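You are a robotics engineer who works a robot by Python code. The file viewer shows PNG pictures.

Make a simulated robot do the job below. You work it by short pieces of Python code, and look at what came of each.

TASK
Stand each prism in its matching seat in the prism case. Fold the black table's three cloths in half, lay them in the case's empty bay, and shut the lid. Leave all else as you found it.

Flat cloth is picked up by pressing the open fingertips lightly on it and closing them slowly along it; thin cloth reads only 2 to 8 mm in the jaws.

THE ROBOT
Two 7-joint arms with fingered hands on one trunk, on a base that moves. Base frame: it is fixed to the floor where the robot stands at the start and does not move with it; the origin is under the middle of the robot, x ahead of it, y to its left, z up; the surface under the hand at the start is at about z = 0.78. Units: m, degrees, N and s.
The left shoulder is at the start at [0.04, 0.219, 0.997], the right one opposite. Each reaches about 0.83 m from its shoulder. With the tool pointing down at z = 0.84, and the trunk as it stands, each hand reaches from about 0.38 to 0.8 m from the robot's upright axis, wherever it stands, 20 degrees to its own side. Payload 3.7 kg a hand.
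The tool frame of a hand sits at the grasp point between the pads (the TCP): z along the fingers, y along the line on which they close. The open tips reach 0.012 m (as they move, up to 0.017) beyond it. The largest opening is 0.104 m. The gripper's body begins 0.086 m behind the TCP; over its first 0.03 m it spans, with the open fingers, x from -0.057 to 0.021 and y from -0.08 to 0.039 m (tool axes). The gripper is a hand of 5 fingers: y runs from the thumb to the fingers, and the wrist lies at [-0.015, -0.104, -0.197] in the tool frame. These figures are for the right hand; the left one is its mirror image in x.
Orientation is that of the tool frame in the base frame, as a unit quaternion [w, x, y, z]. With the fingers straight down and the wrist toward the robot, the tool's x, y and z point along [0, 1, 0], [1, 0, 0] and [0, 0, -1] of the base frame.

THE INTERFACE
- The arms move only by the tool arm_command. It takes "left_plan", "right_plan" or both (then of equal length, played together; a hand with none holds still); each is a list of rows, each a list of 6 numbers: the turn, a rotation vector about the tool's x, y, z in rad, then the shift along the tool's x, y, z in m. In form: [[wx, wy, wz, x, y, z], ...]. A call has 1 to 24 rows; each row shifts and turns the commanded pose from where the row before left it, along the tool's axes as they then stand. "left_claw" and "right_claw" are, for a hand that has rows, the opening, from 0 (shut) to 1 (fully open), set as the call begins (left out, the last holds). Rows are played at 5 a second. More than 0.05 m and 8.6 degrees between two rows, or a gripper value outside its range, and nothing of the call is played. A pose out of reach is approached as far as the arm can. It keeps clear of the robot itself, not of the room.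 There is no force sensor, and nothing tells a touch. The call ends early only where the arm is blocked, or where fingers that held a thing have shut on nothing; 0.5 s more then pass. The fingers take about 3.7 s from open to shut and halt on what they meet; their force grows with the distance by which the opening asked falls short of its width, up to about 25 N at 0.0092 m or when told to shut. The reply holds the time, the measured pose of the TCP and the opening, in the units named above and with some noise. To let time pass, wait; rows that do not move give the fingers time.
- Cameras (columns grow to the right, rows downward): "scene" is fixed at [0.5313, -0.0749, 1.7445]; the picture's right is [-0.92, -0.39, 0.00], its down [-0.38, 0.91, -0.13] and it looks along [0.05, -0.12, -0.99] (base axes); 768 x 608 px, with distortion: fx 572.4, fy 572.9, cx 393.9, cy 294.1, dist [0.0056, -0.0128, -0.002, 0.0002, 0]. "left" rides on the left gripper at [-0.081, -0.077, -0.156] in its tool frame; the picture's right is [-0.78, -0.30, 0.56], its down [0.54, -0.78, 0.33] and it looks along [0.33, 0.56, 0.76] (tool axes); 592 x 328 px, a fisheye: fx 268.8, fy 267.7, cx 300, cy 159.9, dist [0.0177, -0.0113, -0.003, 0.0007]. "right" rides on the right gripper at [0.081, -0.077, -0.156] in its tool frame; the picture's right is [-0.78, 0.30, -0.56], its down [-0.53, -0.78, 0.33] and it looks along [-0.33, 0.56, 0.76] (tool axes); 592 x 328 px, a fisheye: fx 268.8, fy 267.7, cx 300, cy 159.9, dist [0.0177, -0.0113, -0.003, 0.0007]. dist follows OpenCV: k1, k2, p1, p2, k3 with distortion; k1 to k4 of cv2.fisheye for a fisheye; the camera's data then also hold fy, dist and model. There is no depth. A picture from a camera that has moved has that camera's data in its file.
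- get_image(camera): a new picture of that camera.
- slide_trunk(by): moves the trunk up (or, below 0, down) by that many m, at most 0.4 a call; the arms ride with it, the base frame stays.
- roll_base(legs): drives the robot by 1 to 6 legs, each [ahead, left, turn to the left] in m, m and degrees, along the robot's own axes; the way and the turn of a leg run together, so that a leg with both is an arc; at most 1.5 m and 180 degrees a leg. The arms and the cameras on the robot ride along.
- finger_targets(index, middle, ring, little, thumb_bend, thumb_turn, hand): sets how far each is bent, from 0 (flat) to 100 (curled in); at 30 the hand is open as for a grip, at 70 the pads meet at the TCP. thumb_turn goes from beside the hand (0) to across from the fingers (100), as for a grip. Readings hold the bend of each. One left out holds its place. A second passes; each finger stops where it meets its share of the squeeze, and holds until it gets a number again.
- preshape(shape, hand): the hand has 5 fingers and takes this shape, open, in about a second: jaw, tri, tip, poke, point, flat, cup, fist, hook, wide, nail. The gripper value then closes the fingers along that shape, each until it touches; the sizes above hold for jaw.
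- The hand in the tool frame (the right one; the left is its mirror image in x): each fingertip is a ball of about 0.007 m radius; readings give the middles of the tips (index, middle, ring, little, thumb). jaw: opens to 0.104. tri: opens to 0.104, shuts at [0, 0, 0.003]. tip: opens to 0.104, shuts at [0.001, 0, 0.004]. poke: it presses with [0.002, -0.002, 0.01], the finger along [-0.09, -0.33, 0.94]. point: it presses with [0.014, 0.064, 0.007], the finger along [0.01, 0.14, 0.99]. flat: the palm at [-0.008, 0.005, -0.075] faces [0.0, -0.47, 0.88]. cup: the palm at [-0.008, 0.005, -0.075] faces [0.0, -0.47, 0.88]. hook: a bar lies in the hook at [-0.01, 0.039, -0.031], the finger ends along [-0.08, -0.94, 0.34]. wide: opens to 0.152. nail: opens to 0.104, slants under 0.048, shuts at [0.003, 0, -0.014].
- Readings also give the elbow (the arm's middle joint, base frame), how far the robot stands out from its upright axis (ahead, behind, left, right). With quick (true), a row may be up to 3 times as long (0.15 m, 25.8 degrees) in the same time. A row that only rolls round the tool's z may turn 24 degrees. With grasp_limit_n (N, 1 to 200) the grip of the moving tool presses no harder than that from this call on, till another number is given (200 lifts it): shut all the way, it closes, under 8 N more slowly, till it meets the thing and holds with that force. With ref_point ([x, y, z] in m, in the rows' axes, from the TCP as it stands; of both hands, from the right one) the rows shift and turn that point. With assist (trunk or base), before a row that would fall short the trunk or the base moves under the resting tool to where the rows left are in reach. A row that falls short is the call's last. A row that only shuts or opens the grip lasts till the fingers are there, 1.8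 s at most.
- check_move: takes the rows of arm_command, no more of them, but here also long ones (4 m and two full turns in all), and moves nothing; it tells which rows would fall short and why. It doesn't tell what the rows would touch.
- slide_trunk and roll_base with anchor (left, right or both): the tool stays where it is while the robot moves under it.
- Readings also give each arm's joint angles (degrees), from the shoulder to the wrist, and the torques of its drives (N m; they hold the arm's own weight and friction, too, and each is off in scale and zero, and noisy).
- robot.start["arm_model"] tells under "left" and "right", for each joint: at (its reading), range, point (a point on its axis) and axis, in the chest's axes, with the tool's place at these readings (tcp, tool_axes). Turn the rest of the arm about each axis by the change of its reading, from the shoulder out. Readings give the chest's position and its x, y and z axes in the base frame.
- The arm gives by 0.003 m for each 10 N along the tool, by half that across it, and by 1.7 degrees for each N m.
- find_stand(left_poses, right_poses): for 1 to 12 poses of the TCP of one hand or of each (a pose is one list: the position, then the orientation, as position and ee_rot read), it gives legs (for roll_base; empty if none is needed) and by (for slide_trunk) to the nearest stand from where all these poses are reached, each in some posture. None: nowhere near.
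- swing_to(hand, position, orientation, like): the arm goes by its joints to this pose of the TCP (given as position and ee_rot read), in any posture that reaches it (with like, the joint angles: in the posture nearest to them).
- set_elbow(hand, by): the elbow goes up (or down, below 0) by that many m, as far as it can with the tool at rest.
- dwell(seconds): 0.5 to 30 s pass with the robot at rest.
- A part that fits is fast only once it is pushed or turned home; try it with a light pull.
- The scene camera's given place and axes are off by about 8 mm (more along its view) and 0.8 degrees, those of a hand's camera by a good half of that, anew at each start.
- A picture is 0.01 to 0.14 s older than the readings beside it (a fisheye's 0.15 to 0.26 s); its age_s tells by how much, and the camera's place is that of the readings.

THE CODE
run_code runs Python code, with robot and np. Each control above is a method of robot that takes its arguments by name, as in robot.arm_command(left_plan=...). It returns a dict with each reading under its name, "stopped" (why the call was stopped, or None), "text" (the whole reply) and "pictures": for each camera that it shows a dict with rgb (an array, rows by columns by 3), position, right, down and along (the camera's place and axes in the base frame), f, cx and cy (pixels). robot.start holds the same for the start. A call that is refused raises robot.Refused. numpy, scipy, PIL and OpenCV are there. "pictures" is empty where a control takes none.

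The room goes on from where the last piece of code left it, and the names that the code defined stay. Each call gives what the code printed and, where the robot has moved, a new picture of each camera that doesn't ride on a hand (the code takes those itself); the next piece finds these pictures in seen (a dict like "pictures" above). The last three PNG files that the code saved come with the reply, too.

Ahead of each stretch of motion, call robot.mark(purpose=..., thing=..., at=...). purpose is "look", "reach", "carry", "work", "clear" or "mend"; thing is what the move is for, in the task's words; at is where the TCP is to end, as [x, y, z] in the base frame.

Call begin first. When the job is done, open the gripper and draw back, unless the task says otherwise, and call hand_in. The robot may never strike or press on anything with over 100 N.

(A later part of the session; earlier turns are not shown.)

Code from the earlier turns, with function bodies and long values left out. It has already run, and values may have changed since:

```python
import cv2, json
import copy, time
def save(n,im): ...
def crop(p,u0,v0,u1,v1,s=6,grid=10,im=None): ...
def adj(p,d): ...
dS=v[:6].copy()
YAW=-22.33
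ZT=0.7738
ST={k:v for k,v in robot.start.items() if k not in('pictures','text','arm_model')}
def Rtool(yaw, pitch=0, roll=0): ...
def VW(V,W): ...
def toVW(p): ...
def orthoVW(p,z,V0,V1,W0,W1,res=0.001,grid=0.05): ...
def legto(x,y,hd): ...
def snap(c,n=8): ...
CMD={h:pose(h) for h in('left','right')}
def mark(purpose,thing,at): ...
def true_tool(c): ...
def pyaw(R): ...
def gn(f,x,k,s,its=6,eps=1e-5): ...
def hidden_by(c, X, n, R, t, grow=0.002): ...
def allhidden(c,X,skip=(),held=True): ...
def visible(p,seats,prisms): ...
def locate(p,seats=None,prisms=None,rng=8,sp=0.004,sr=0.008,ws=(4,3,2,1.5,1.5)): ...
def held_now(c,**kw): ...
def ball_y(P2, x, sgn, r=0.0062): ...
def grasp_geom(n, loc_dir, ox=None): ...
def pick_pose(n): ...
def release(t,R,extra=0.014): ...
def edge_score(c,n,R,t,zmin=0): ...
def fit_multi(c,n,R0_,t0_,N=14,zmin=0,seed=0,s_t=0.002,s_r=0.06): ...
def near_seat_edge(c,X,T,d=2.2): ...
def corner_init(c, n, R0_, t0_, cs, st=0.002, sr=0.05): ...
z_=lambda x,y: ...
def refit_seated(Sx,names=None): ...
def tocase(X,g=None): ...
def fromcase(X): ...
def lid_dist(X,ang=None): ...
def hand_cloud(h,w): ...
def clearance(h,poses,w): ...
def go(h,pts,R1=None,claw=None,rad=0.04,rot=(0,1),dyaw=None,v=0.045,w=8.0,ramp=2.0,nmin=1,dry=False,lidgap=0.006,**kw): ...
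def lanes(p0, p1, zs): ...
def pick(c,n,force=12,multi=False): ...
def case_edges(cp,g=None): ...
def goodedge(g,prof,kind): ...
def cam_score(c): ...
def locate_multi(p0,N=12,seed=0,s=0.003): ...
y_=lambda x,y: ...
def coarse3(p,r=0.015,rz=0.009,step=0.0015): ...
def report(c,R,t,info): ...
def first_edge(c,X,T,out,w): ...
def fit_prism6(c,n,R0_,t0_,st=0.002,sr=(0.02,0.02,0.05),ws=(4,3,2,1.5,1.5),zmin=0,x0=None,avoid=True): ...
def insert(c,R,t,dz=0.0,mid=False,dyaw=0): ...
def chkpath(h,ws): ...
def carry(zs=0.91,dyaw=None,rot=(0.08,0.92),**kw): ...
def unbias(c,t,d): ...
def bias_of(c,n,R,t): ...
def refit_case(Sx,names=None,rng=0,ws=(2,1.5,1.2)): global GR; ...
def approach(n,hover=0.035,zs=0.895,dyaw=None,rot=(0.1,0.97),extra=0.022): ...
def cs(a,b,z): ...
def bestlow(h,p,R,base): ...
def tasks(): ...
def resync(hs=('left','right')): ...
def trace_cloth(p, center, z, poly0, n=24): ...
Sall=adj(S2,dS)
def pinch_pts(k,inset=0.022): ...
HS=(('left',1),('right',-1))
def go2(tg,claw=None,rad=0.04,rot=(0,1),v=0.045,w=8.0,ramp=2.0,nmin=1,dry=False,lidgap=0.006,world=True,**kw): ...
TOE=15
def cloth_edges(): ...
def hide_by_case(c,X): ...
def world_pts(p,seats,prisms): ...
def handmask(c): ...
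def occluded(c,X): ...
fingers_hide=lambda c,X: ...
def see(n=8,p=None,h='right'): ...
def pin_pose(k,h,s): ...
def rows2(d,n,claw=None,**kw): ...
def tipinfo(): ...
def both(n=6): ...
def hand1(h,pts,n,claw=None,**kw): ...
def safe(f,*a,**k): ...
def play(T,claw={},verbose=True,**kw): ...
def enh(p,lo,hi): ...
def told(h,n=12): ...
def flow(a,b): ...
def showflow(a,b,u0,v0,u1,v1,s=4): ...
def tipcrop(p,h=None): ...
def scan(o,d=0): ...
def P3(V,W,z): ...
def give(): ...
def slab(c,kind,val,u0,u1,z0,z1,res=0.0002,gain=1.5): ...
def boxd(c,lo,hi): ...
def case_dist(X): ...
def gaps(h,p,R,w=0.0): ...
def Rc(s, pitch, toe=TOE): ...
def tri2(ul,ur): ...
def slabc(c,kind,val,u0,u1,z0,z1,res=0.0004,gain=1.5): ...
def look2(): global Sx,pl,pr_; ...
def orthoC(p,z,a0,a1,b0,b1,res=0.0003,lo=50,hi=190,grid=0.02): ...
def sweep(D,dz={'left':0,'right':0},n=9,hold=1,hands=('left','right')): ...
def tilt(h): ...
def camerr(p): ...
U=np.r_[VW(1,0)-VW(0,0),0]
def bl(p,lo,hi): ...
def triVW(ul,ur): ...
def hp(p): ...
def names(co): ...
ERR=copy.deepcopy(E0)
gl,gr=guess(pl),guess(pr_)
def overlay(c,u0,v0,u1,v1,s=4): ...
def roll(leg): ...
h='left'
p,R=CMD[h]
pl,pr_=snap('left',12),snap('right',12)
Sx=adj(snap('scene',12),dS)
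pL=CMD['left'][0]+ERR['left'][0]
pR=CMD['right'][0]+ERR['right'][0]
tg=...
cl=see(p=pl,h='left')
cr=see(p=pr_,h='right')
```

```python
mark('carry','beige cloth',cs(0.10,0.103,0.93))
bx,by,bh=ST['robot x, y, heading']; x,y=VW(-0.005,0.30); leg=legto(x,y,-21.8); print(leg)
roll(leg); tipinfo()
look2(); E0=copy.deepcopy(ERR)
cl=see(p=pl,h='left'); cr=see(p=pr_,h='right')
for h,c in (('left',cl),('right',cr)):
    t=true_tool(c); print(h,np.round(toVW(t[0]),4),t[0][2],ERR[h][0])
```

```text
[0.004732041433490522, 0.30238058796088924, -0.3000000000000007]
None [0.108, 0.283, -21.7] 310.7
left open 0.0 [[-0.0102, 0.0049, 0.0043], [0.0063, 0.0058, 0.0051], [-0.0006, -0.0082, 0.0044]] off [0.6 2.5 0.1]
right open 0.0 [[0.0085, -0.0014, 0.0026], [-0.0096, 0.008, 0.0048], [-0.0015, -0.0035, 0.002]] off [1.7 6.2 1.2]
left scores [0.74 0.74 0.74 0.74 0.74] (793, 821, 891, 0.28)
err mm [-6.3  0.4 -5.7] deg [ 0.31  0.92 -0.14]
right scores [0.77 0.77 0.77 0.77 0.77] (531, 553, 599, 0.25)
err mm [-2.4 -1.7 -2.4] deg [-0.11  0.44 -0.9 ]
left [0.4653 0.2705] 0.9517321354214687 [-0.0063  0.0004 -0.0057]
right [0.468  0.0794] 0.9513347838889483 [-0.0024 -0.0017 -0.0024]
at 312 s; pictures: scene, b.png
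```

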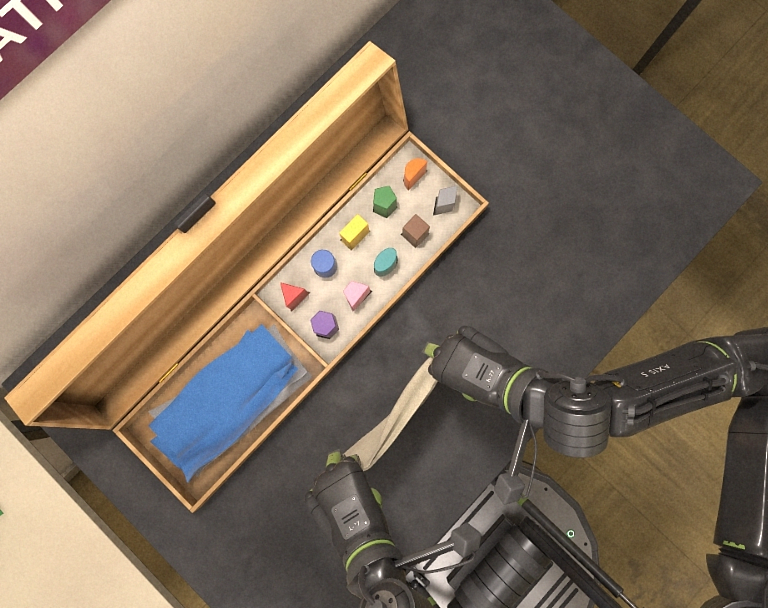

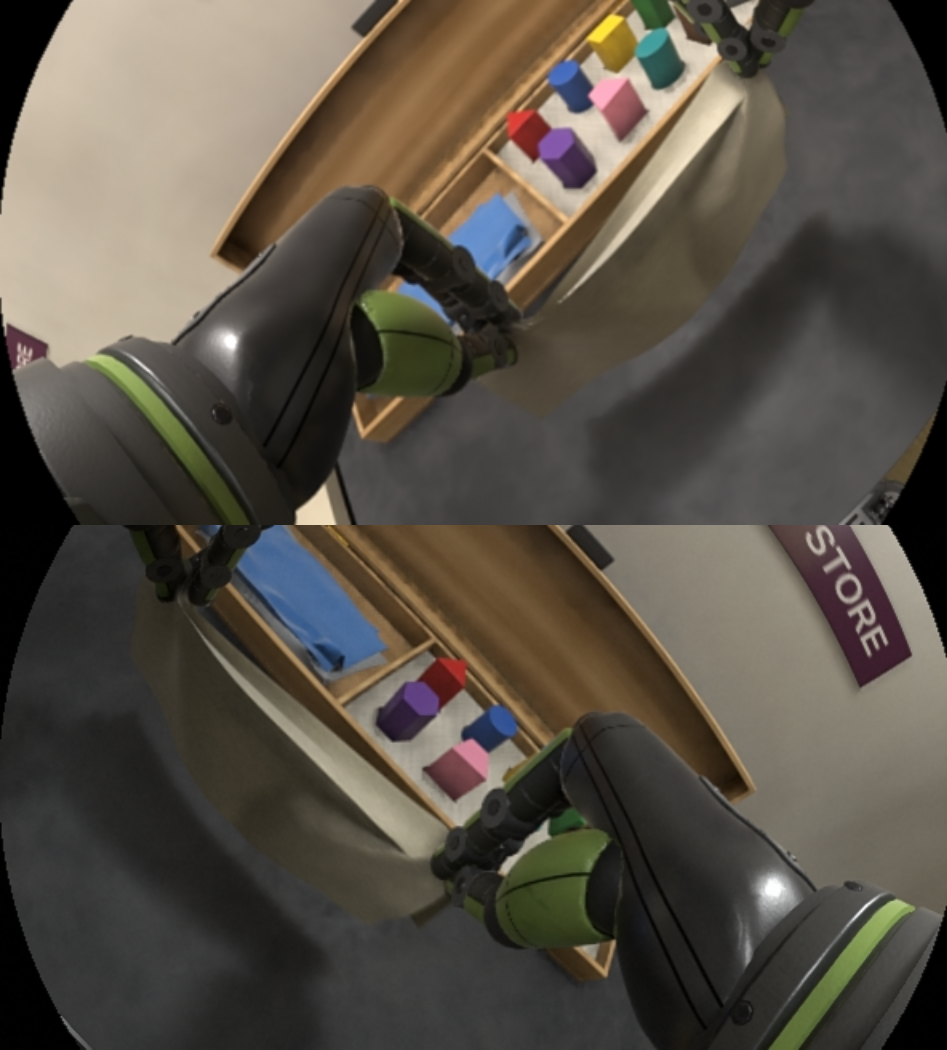

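```python
BB={'left':0.286,'right':0.0955}
ERR['left']=(np.array([-0.002,-0.0012,-0.0062]),ERR['left'][1]); ERR['right']=(np.array([0.0,-0.0035,-0.005]),ERR['right'][1])
mark('carry','beige cloth',cs(0.106,BB['right'],0.942))
tg={h:([cs(-0.15,BB[h]-0.04,0.962),cs(-0.06,BB[h],0.968),cs(0.03,BB[h],0.962),cs(0.10 if s>0 else 0.104,BB[h],0.942)],Rc(s,29)) for h,s in HS}
safe(go2,tg,v=0.03,rad=0.05,ramp=3); tipinfo()
look2()
save('s.png',orthoC(Sx,0.811,-0.06,0.16,0.03,0.40,lo=20,hi=240,res=0.0004))
```

```text
lid clearance mm 21 rows 17
left rows 17 at [0.8658 0.1278 0.9481] off mm [ 0.1 -0.1 -0.1] deg [ 0.   0.3 -0.2] open 0.0 t 316.1
right rows 17 at [ 0.7958 -0.0442  0.9476] off mm [-0.1  3.7  0.6] deg [-0.3 -0.2  0.2] open 0.0 t 316.1
left [90.6, 27.5, -95.2, 66.2, 40.5, -33.7, 51.1] elbow V,W,z [0.325 0.652] 1.095
right [76.9, 13.5, -67.7, 60.8, 26.8, -46.0, 38.7] elbow V,W,z [0.345 0.029] 1.03
left open 0.0 [[-0.0105, 0.0043, 0.0053], [0.0063, 0.0058, 0.0051], [-0.0006, -0.0082, 0.0044]] off [ 0.1 -0.1 -0.1]
right open 0.0 [[0.0085, -0.0014, 0.0026], [-0.0096, 0.008, 0.0048], [-0.0015, -0.0035, 0.002]] off [-0.1  3.7  0.6]
at 316 s; pictures: scene, b.png, s.png
```

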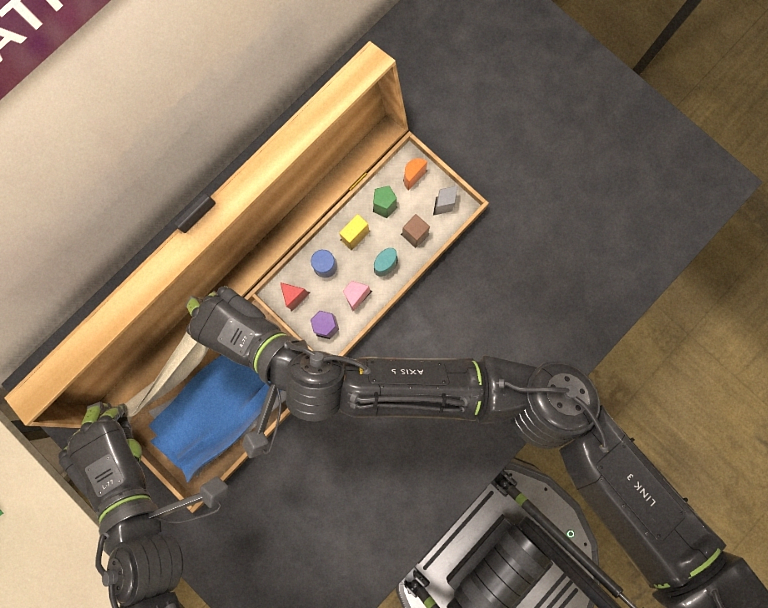

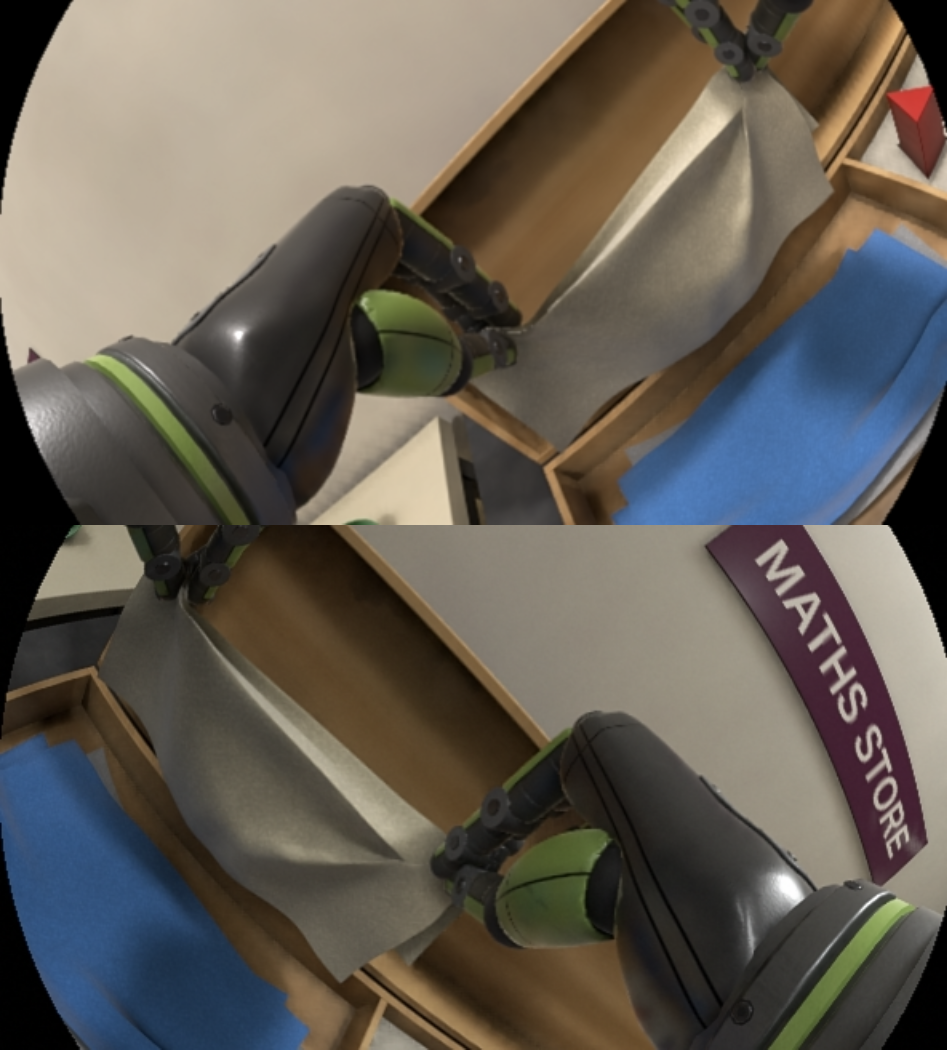

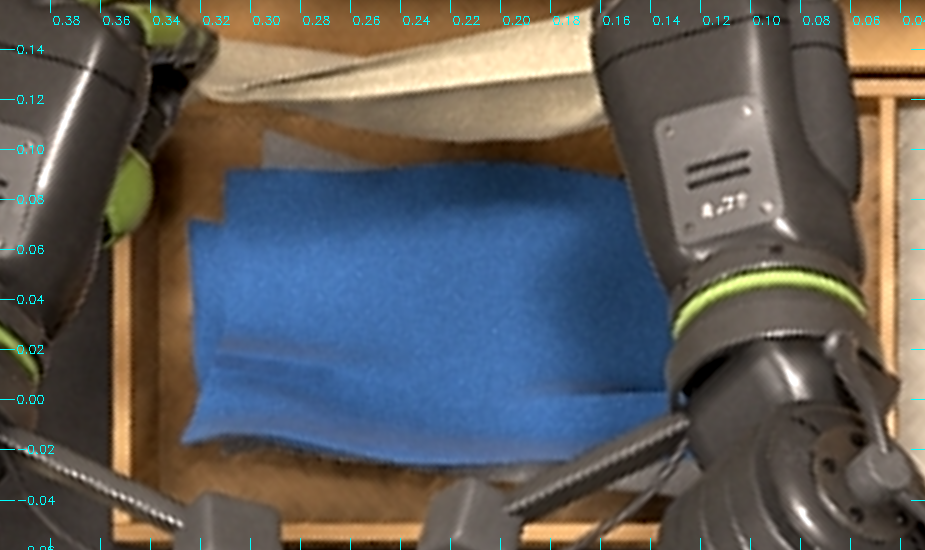

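```python
mark('carry','beige cloth',cs(0.018,BB['right'],0.835))
tg={'left':([cs(0.092,BB['left'],0.918),cs(0.067,BB['left'],0.889),cs(0.041,BB['left'],0.859),cs(0.020,BB['left'],0.834)],Rc(1,9)),'right':([cs(0.092,BB['right'],0.920),cs(0.065,BB['right'],0.892),cs(0.038,BB['right'],0.862),cs(0.017,BB['right'],0.837)],Rc(-1,9))}
for h,s in HS: print(h,gaps(h,tg[h][0][-1],tg[h][1]))
safe(go2,tg,v=0.013,rad=0.012,lidgap=0.0,rot=(0.35,1)); tipinfo()
look2(); Sx=adj(snap('scene',20),dS)
save('s.png',orthoC(Sx,0.795,-0.06,0.15,0.03,0.38,lo=40,hi=250,res=0.00032))
```

```text
left {'front': 46, 'back': 74, 'left': 50, 'div': 211, 'prisms': 230, 'lid': 70}
right {'front': 47, 'back': 79, 'left': 227, 'div': 38, 'prisms': 34, 'lid': 73}
lid clearance mm 21 rows 13
left rows 13 at [0.7912 0.1569 0.8402] off mm [-0.3 -1.   0. ] deg [ 0.2 -0.  -0.2] open 0.0 t 319.9
right rows 13 at [ 0.7153 -0.0118  0.8424] off mm [0.  3.5 0.4] deg [-0.4 -0.2  0.2] open 0.0 t 319.9
left [87.7, 30.5, -100.3, 74.2, 56.4, -41.8, 46.3] elbow V,W,z [0.317 0.668] 1.079
right [70.4, 17.7, -69.7, 71.3, 38.4, -59.6, 38.7] elbow V,W,z [0.331 0.006] 0.997
left open 0.0 [[-0.0105, 0.0043, 0.0053], [0.0063, 0.0058, 0.0051], [-0.0006, -0.0082, 0.0044]] off [-0.3 -1.   0. ]
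right open 0.0 [[0.0085, -0.0014, 0.0026], [-0.0096, 0.008, 0.0048], [-0.0015, -0.0035, 0.002]] off [0.  3.5 0.4]
at 320 s; pictures: scene, b.png, s.png
```

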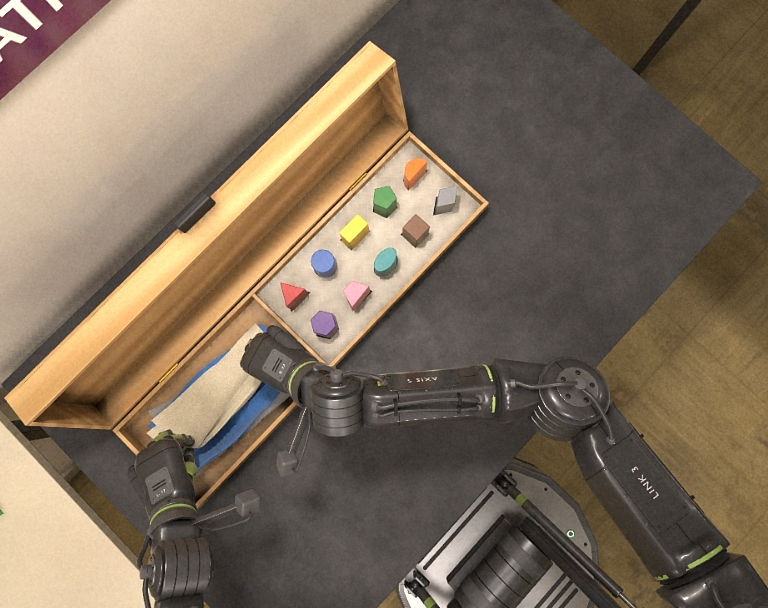

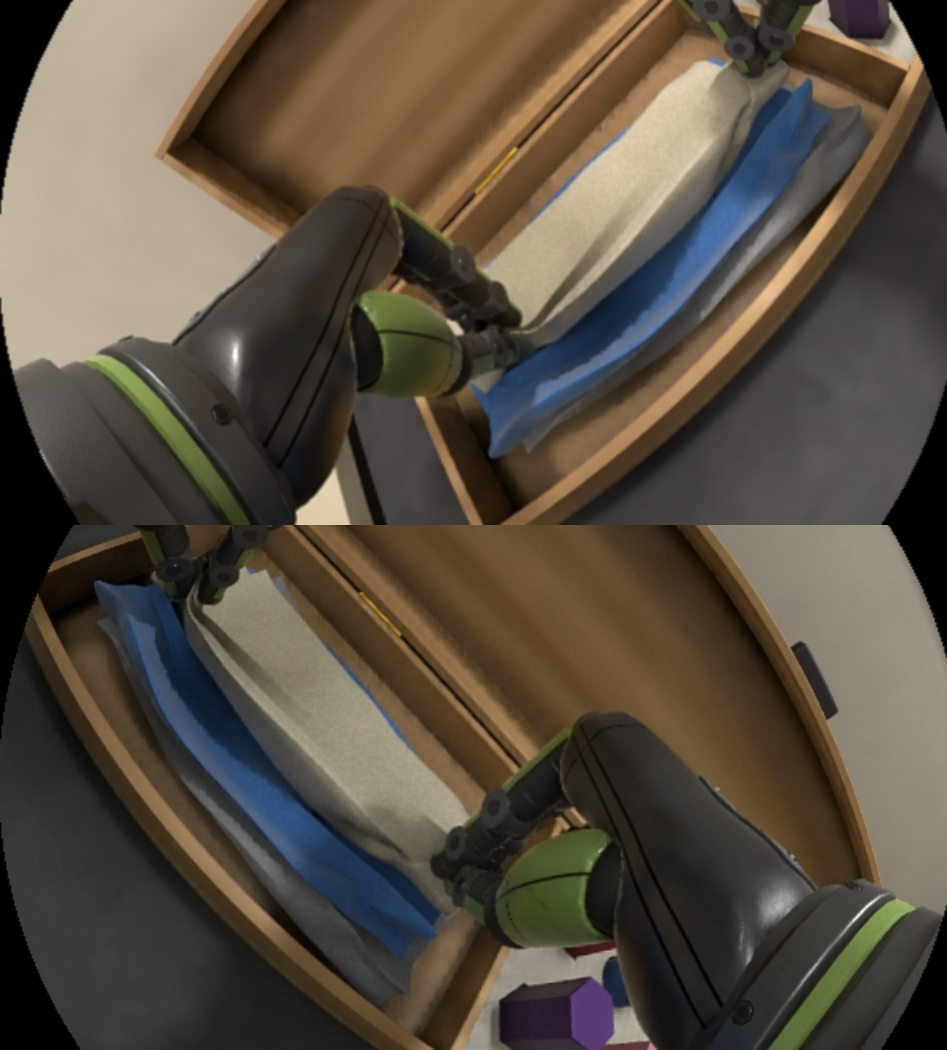

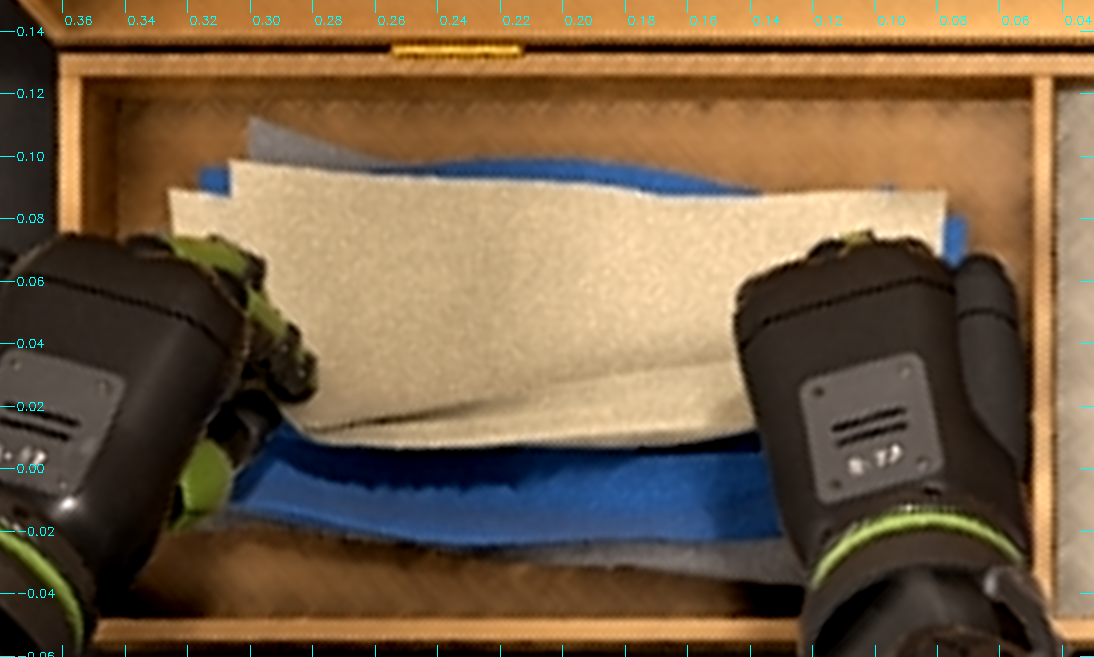

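```python
pl,pr_=snap('left',24),snap('right',24); E0=copy.deepcopy(ERR)
cl=see(p=pl,h='left'); cr=see(p=pr_,h='right')
save('a.png',np.hstack([crop(pl,400,10,520,130,6.5,im=bl(pl,60,210)),crop(pr_,220,150,340,270,6.5,im=bl(pr_,40,170))]))
save('b.png',orthoC(cl,0.795,-0.03,0.13,0.03,0.22,lo=40,hi=220,res=0.0002))
save('s.png',crop(Sx,225,305,315,385,10,im=bl(Sx,40,250)))
```

```text
left scores [0.83 0.83 0.77 0.73 0.73] (181, 183, 200, 0.18)
err mm [-2.6 -0.  -7.9] deg [-0.09  0.71 -0.28]
right scores [0.84 0.84 0.77 0.75 0.75] (206, 207, 215, 0.24)
err mm [ 0.6 -0.3 -5.7] deg [-0.53  0.55 -0.89]
at 320 s; pictures: a.png, b.png, s.png
```

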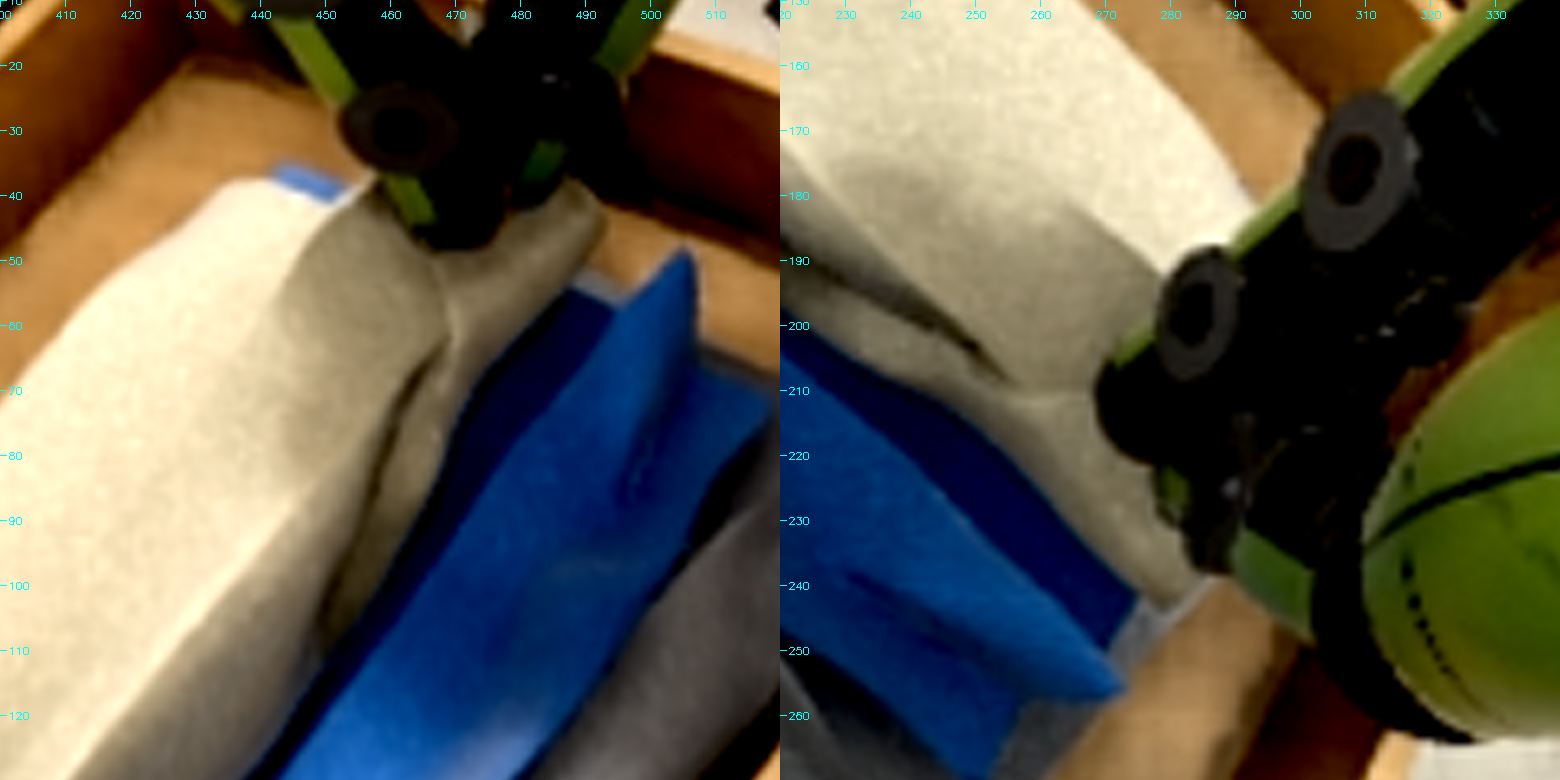

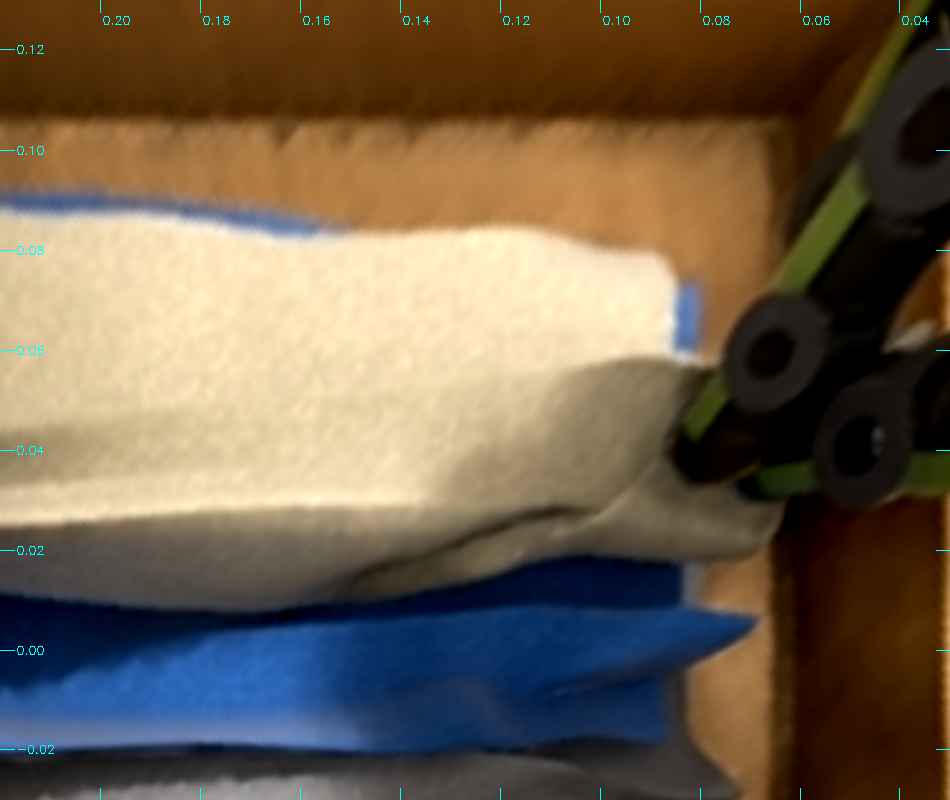

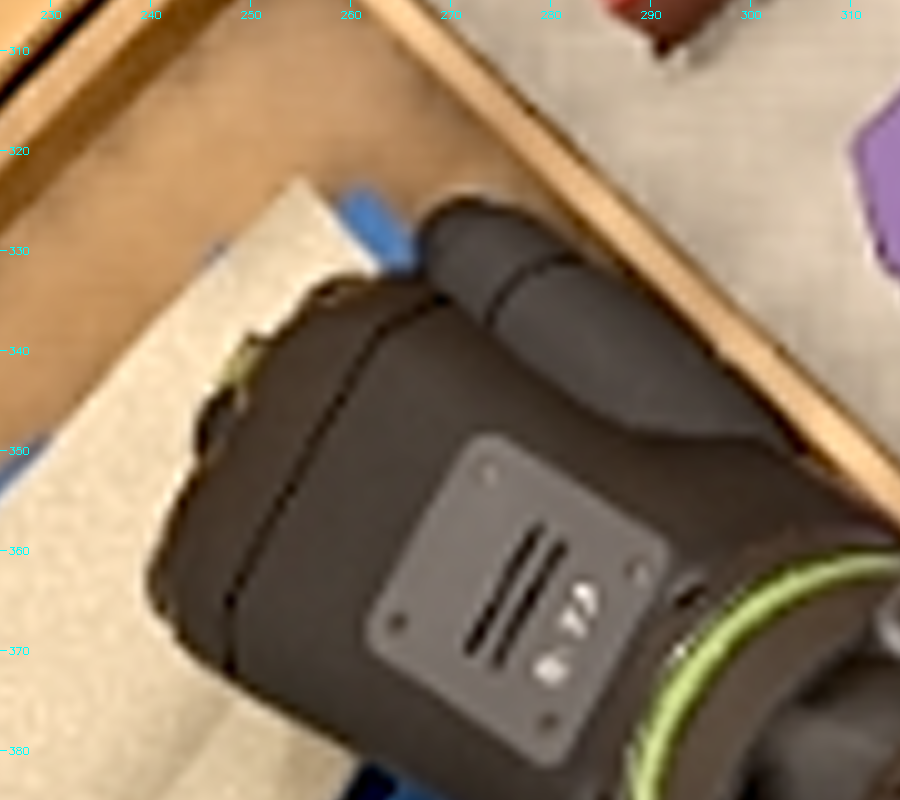

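```python
import inspect
look2()
```

```text
at 320 s; pictures: b.png
```

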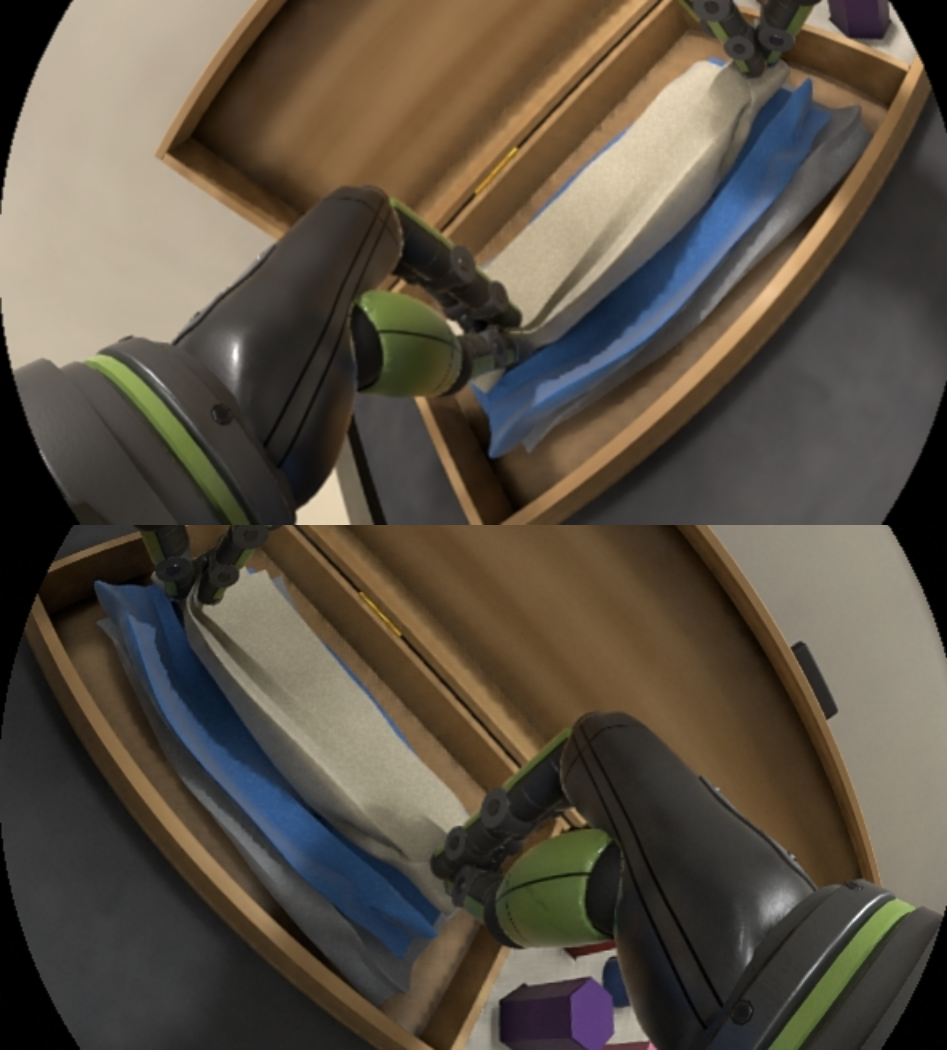

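```python
save('a.png',cv2.resize(bl(pl,40,220)[10:200,290:540],None,fx=4.5,fy=4.5,interpolation=cv2.INTER_CUBIC) if bl(pl,40,220).ndim==3 else pl['rgb'])
```

```text
at 320 s; pictures: a.png
```

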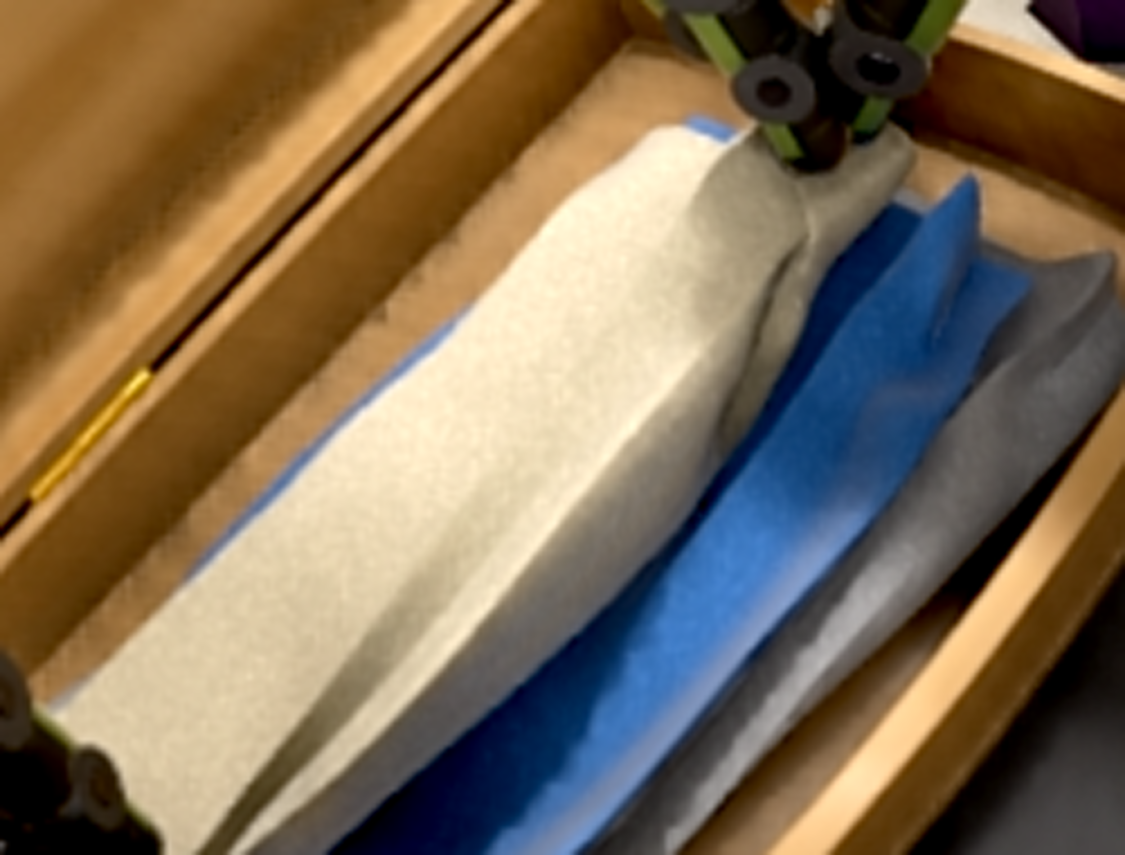

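```python
ims=[orthoC(p,0.797,-0.06,0.135,0.03,0.36,res=0.0003,lo=lo,hi=hi) for p,lo,hi in((Sx,60,230),(pl,60,230),(pr_,60,230))]
save('a.png',ims[0]); save('c.png',np.vstack(ims[1:]))
save('d.png',crop(pr_,200,130,330,290,s=7,im=bl(pr_,70,200)))
```

```text
at 320 s; pictures: a.png, c.png, d.png
```

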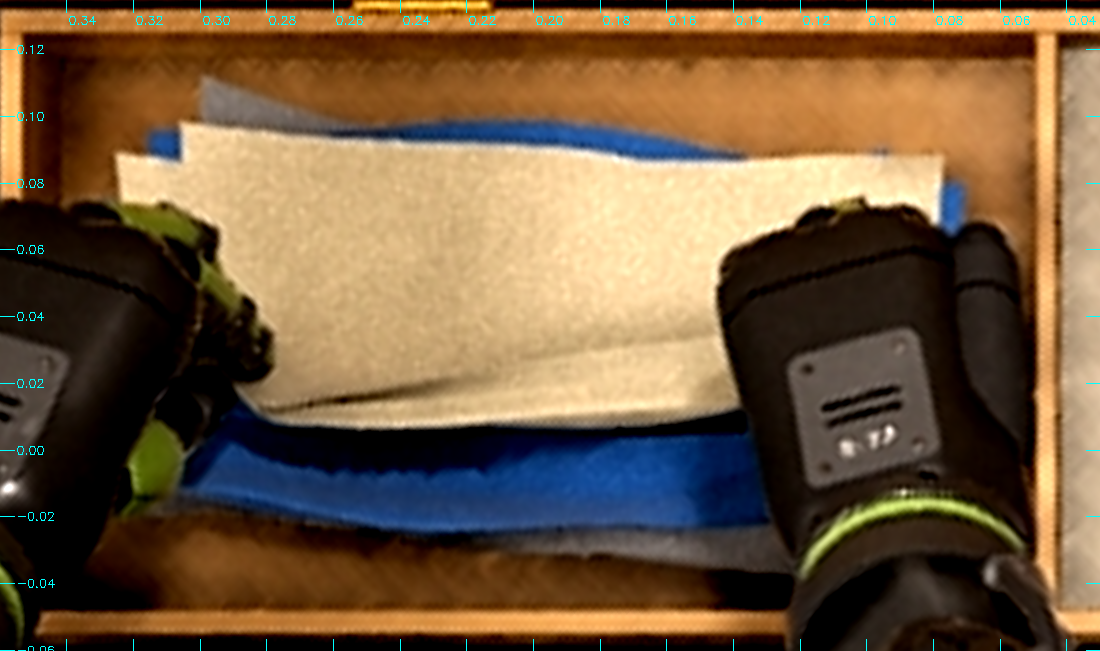

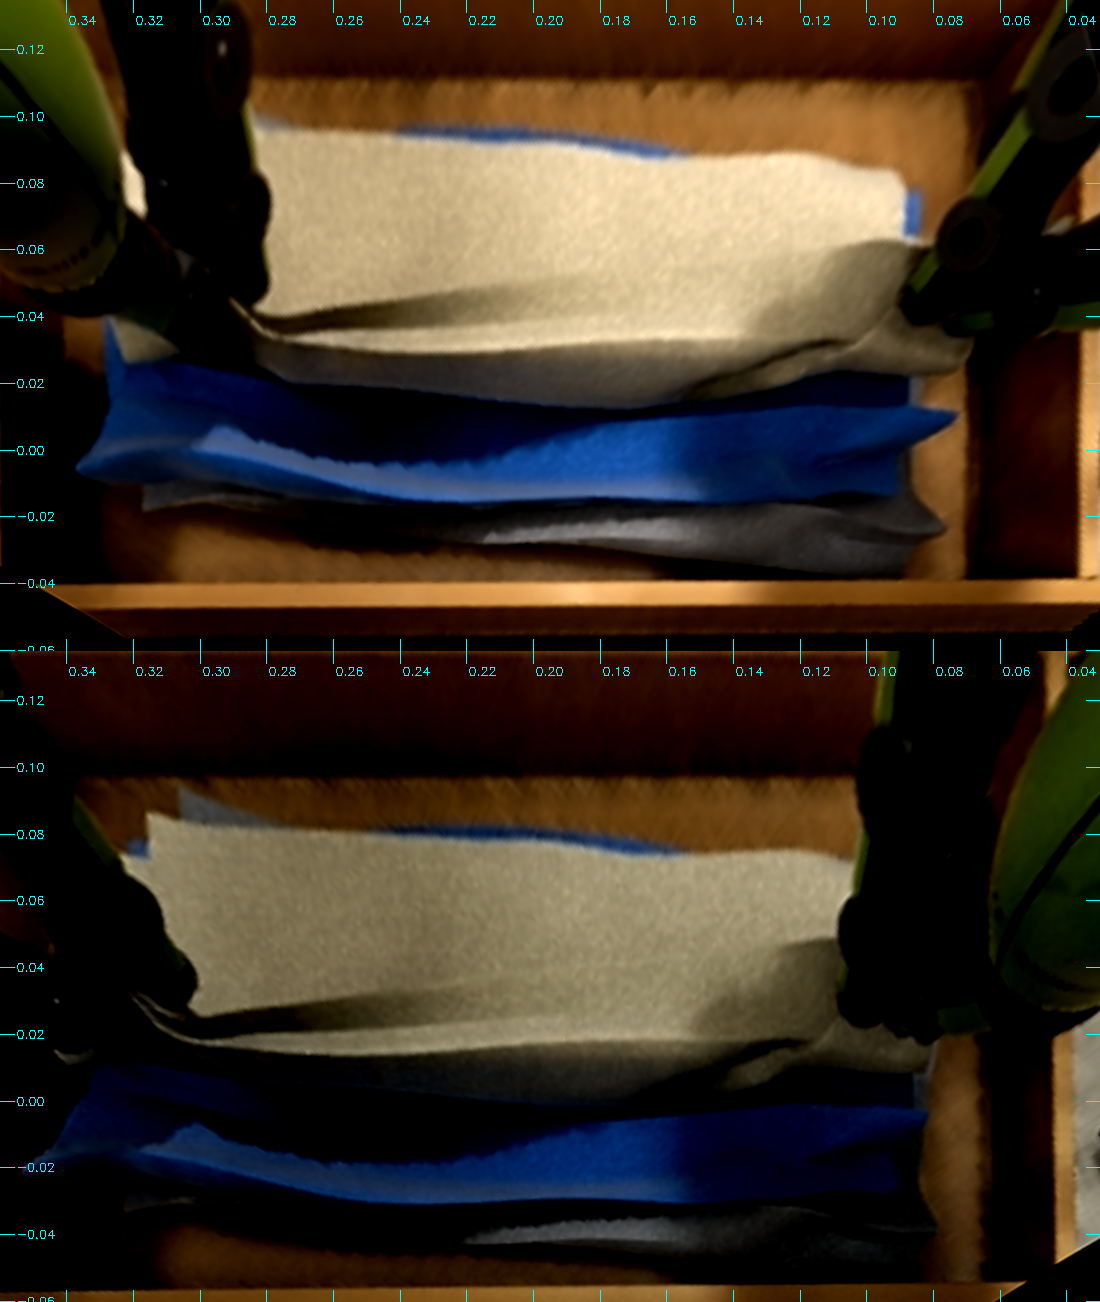

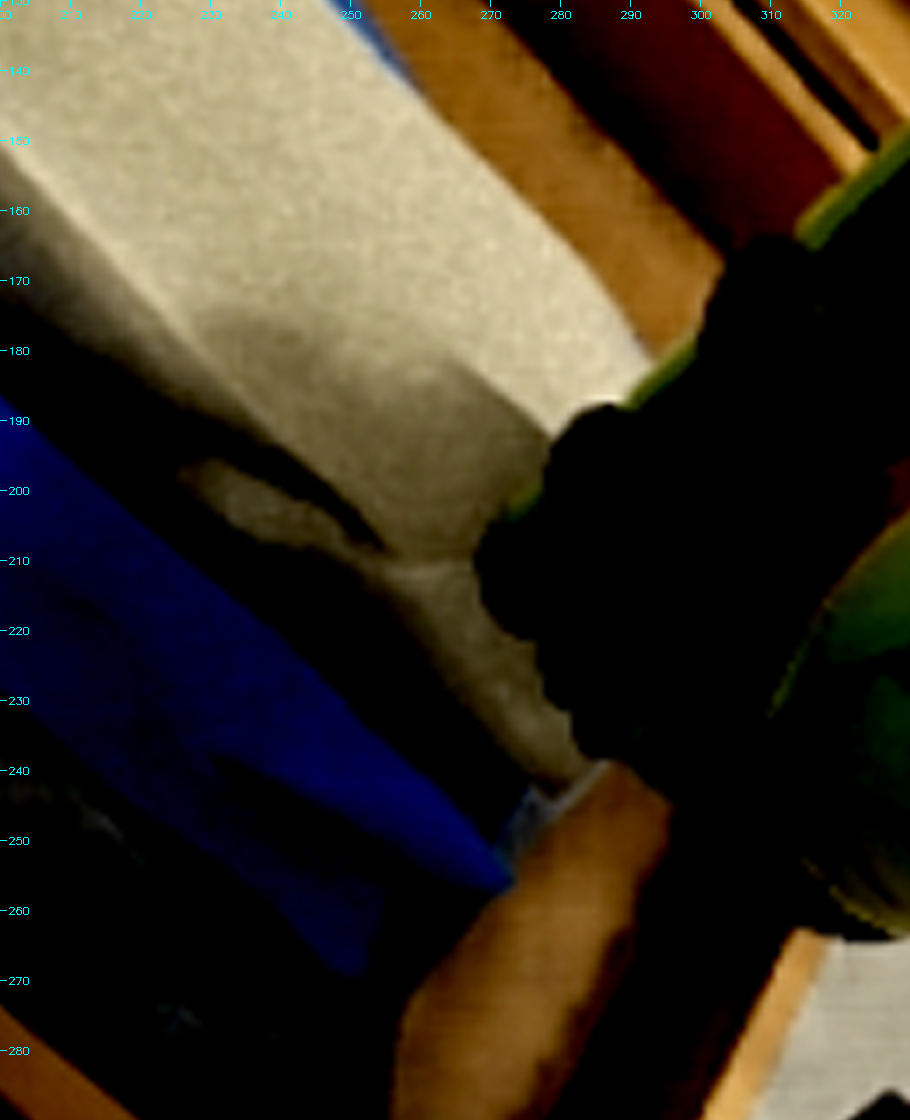

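```python
names=[k for k,v in globals().items() if not k.startswith('_')]
pics=[k for k in names if isinstance(globals()[k],dict) and 'rgb' in globals()[k]]
for k in pics:
    p=globals()[k]; print(k,p['rgb'].shape,np.round(p['position'],3),p.get('time_s'))
print([ (k,np.shape(globals()[k])) for k in names if isinstance(globals()[k],np.ndarray) and globals()[k].size<40][-80:])
import os,glob
print(sorted(glob.glob('*.png')), os.getcwd())
```

```text
c (328, 592, 3) [ 0.383 -0.01   1.095] None
S0 (608, 768, 3) [ 0.531 -0.075  1.744] None
L0 (328, 592, 3) [0.433 0.045 1.21 ] None
R0 (328, 592, 3) [ 0.342 -0.183  1.274] None
SC (608, 768, 3) [ 0.536 -0.072  1.745] None
RC0 (328, 592, 3) [ 0.344 -0.183  1.274] None
LC0 (328, 592, 3) [0.427 0.044 1.21 ] None
S1 (608, 768, 3) [ 0.531 -0.075  1.744] None
R1 (328, 592, 3) [ 0.369 -0.036  1.404] None
L1 (328, 592, 3) [0.343 0.208 1.339] None
SC1 (608, 768, 3) [ 0.531 -0.073  1.748] None
S2 (608, 768, 3) [ 0.531 -0.075  1.744] None
R2c (328, 592, 3) [ 0.443 -0.458  1.031] None
R1c (328, 592, 3) [ 0.367 -0.027  1.399] None
R0c (328, 592, 3) [ 0.345 -0.181  1.273] None
L0c (328, 592, 3) [0.428 0.045 1.207] None
Ra (328, 592, 3) [ 0.44  -0.457  0.979] None
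R3 (328, 592, 3) [ 0.44  -0.457  0.979] None
S3 (608, 768, 3) [ 0.531 -0.075  1.745] None
R3c (328, 592, 3) [ 0.449 -0.459  0.976] None
R4 (328, 592, 3) [ 0.538 -0.185  1.012] None
R4c (328, 592, 3) [ 0.548 -0.191  1.012] None
Sx (608, 768, 3) [ 0.531 -0.073  1.748] None
cP (328, 592, 3) [ 0.555 -0.631  1.027] None
cU (328, 592, 3) [ 0.105 -0.47   1.024] None
cH (328, 592, 3) [ 0.623 -0.001  1.006] None
cc (328, 592, 3) [0.434 0.044 1.212] None
g0 (328, 592, 3) [ 0.629 -0.002  1.01 ] None
Sall (608, 768, 3) [ 0.531 -0.073  1.748] None
pl (328, 592, 3) [0.656 0.148 0.977] None
pr_ (328, 592, 3) [0.623 0.086 0.98 ] None
cl (328, 592, 3) [0.654 0.151 0.979] None
cr (328, 592, 3) [0.633 0.08  0.976] None
oc (328, 592, 3) [0.388 0.069 0.981] None
A1 (328, 592, 3) [0.4   0.062 0.951] None
B1_ (328, 592, 3) [ 0.355 -0.015  0.948] None
A2 (328, 592, 3) [0.401 0.062 0.95 ] None
B2_ (328, 592, 3) [ 0.355 -0.015  0.948] None
cl2 (328, 592, 3) [0.398 0.065 0.983] None
gl (328, 592, 3) [0.498 0.286 1.094] None
gr (328, 592, 3) [0.481 0.225 1.088] None
[('X', (3,)), ('x0', (6,)), ('dS', (6,)), ('g', (5,)), ('P2', (4, 2)), ('A', (3,)), ('B', (6, 3)), ('U', (3,)), ('Vt', (3, 3)), ('ps', (7, 3)), ('R', (3, 3)), ('ax', (7, 3)), ('e0', (3,)), ('f0', (3,)), ('q', (4, 2)), ('Y', (3,)), ('R_', (3, 3)), ('q1', (7,)), ('q2', (7,)), ('tgt', (3,)), ('R2', (3, 3)), ('GR', (5,)), ('ds', (30,)), ('tp', (3,)), ('Rt', (3, 3)), ('p0', (3,)), ('cur', (3,)), ('v_', (7, 2)), ('R0_', (3, 3)), ('t0_', (3,)), ('GR_old', (5,)), ('HINGE', (2,)), ('CP', (9,)), ('b0', (3,)), ('Gk', (5,)), ('gp', (3,)), ('B1', (3,)), ('loc_', (3,)), ('p_now', (3,)), ('R_now', (3, 3)), ('Cv', (3, 3)), ('TQ', (7,)), ('R1_', (3, 3)), ('pL', (3,)), ('pR', (3,)), ('RL', (3, 3)), ('RR', (3, 3))]
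['a.png', 'b.png', 'c.png', 'c1.png', 'c2.png', 'd.png', 'left0.png', 'o.png', 'right0.png', 's.png', 'scene0.png', 't.png'] /workdir/runs/start0
at 320 s; pictures: none, as the robot has not moved
```

```python
save('a.png',cv2.resize(Sall['rgb'],None,fx=1.5,fy=1.5))
save('c.png',np.vstack([cv2.resize(p['rgb'],None,fx=1.6,fy=1.6) for p in(gl,gr)]))
```

```text
at 320 s; pictures: a.png, c.png
```

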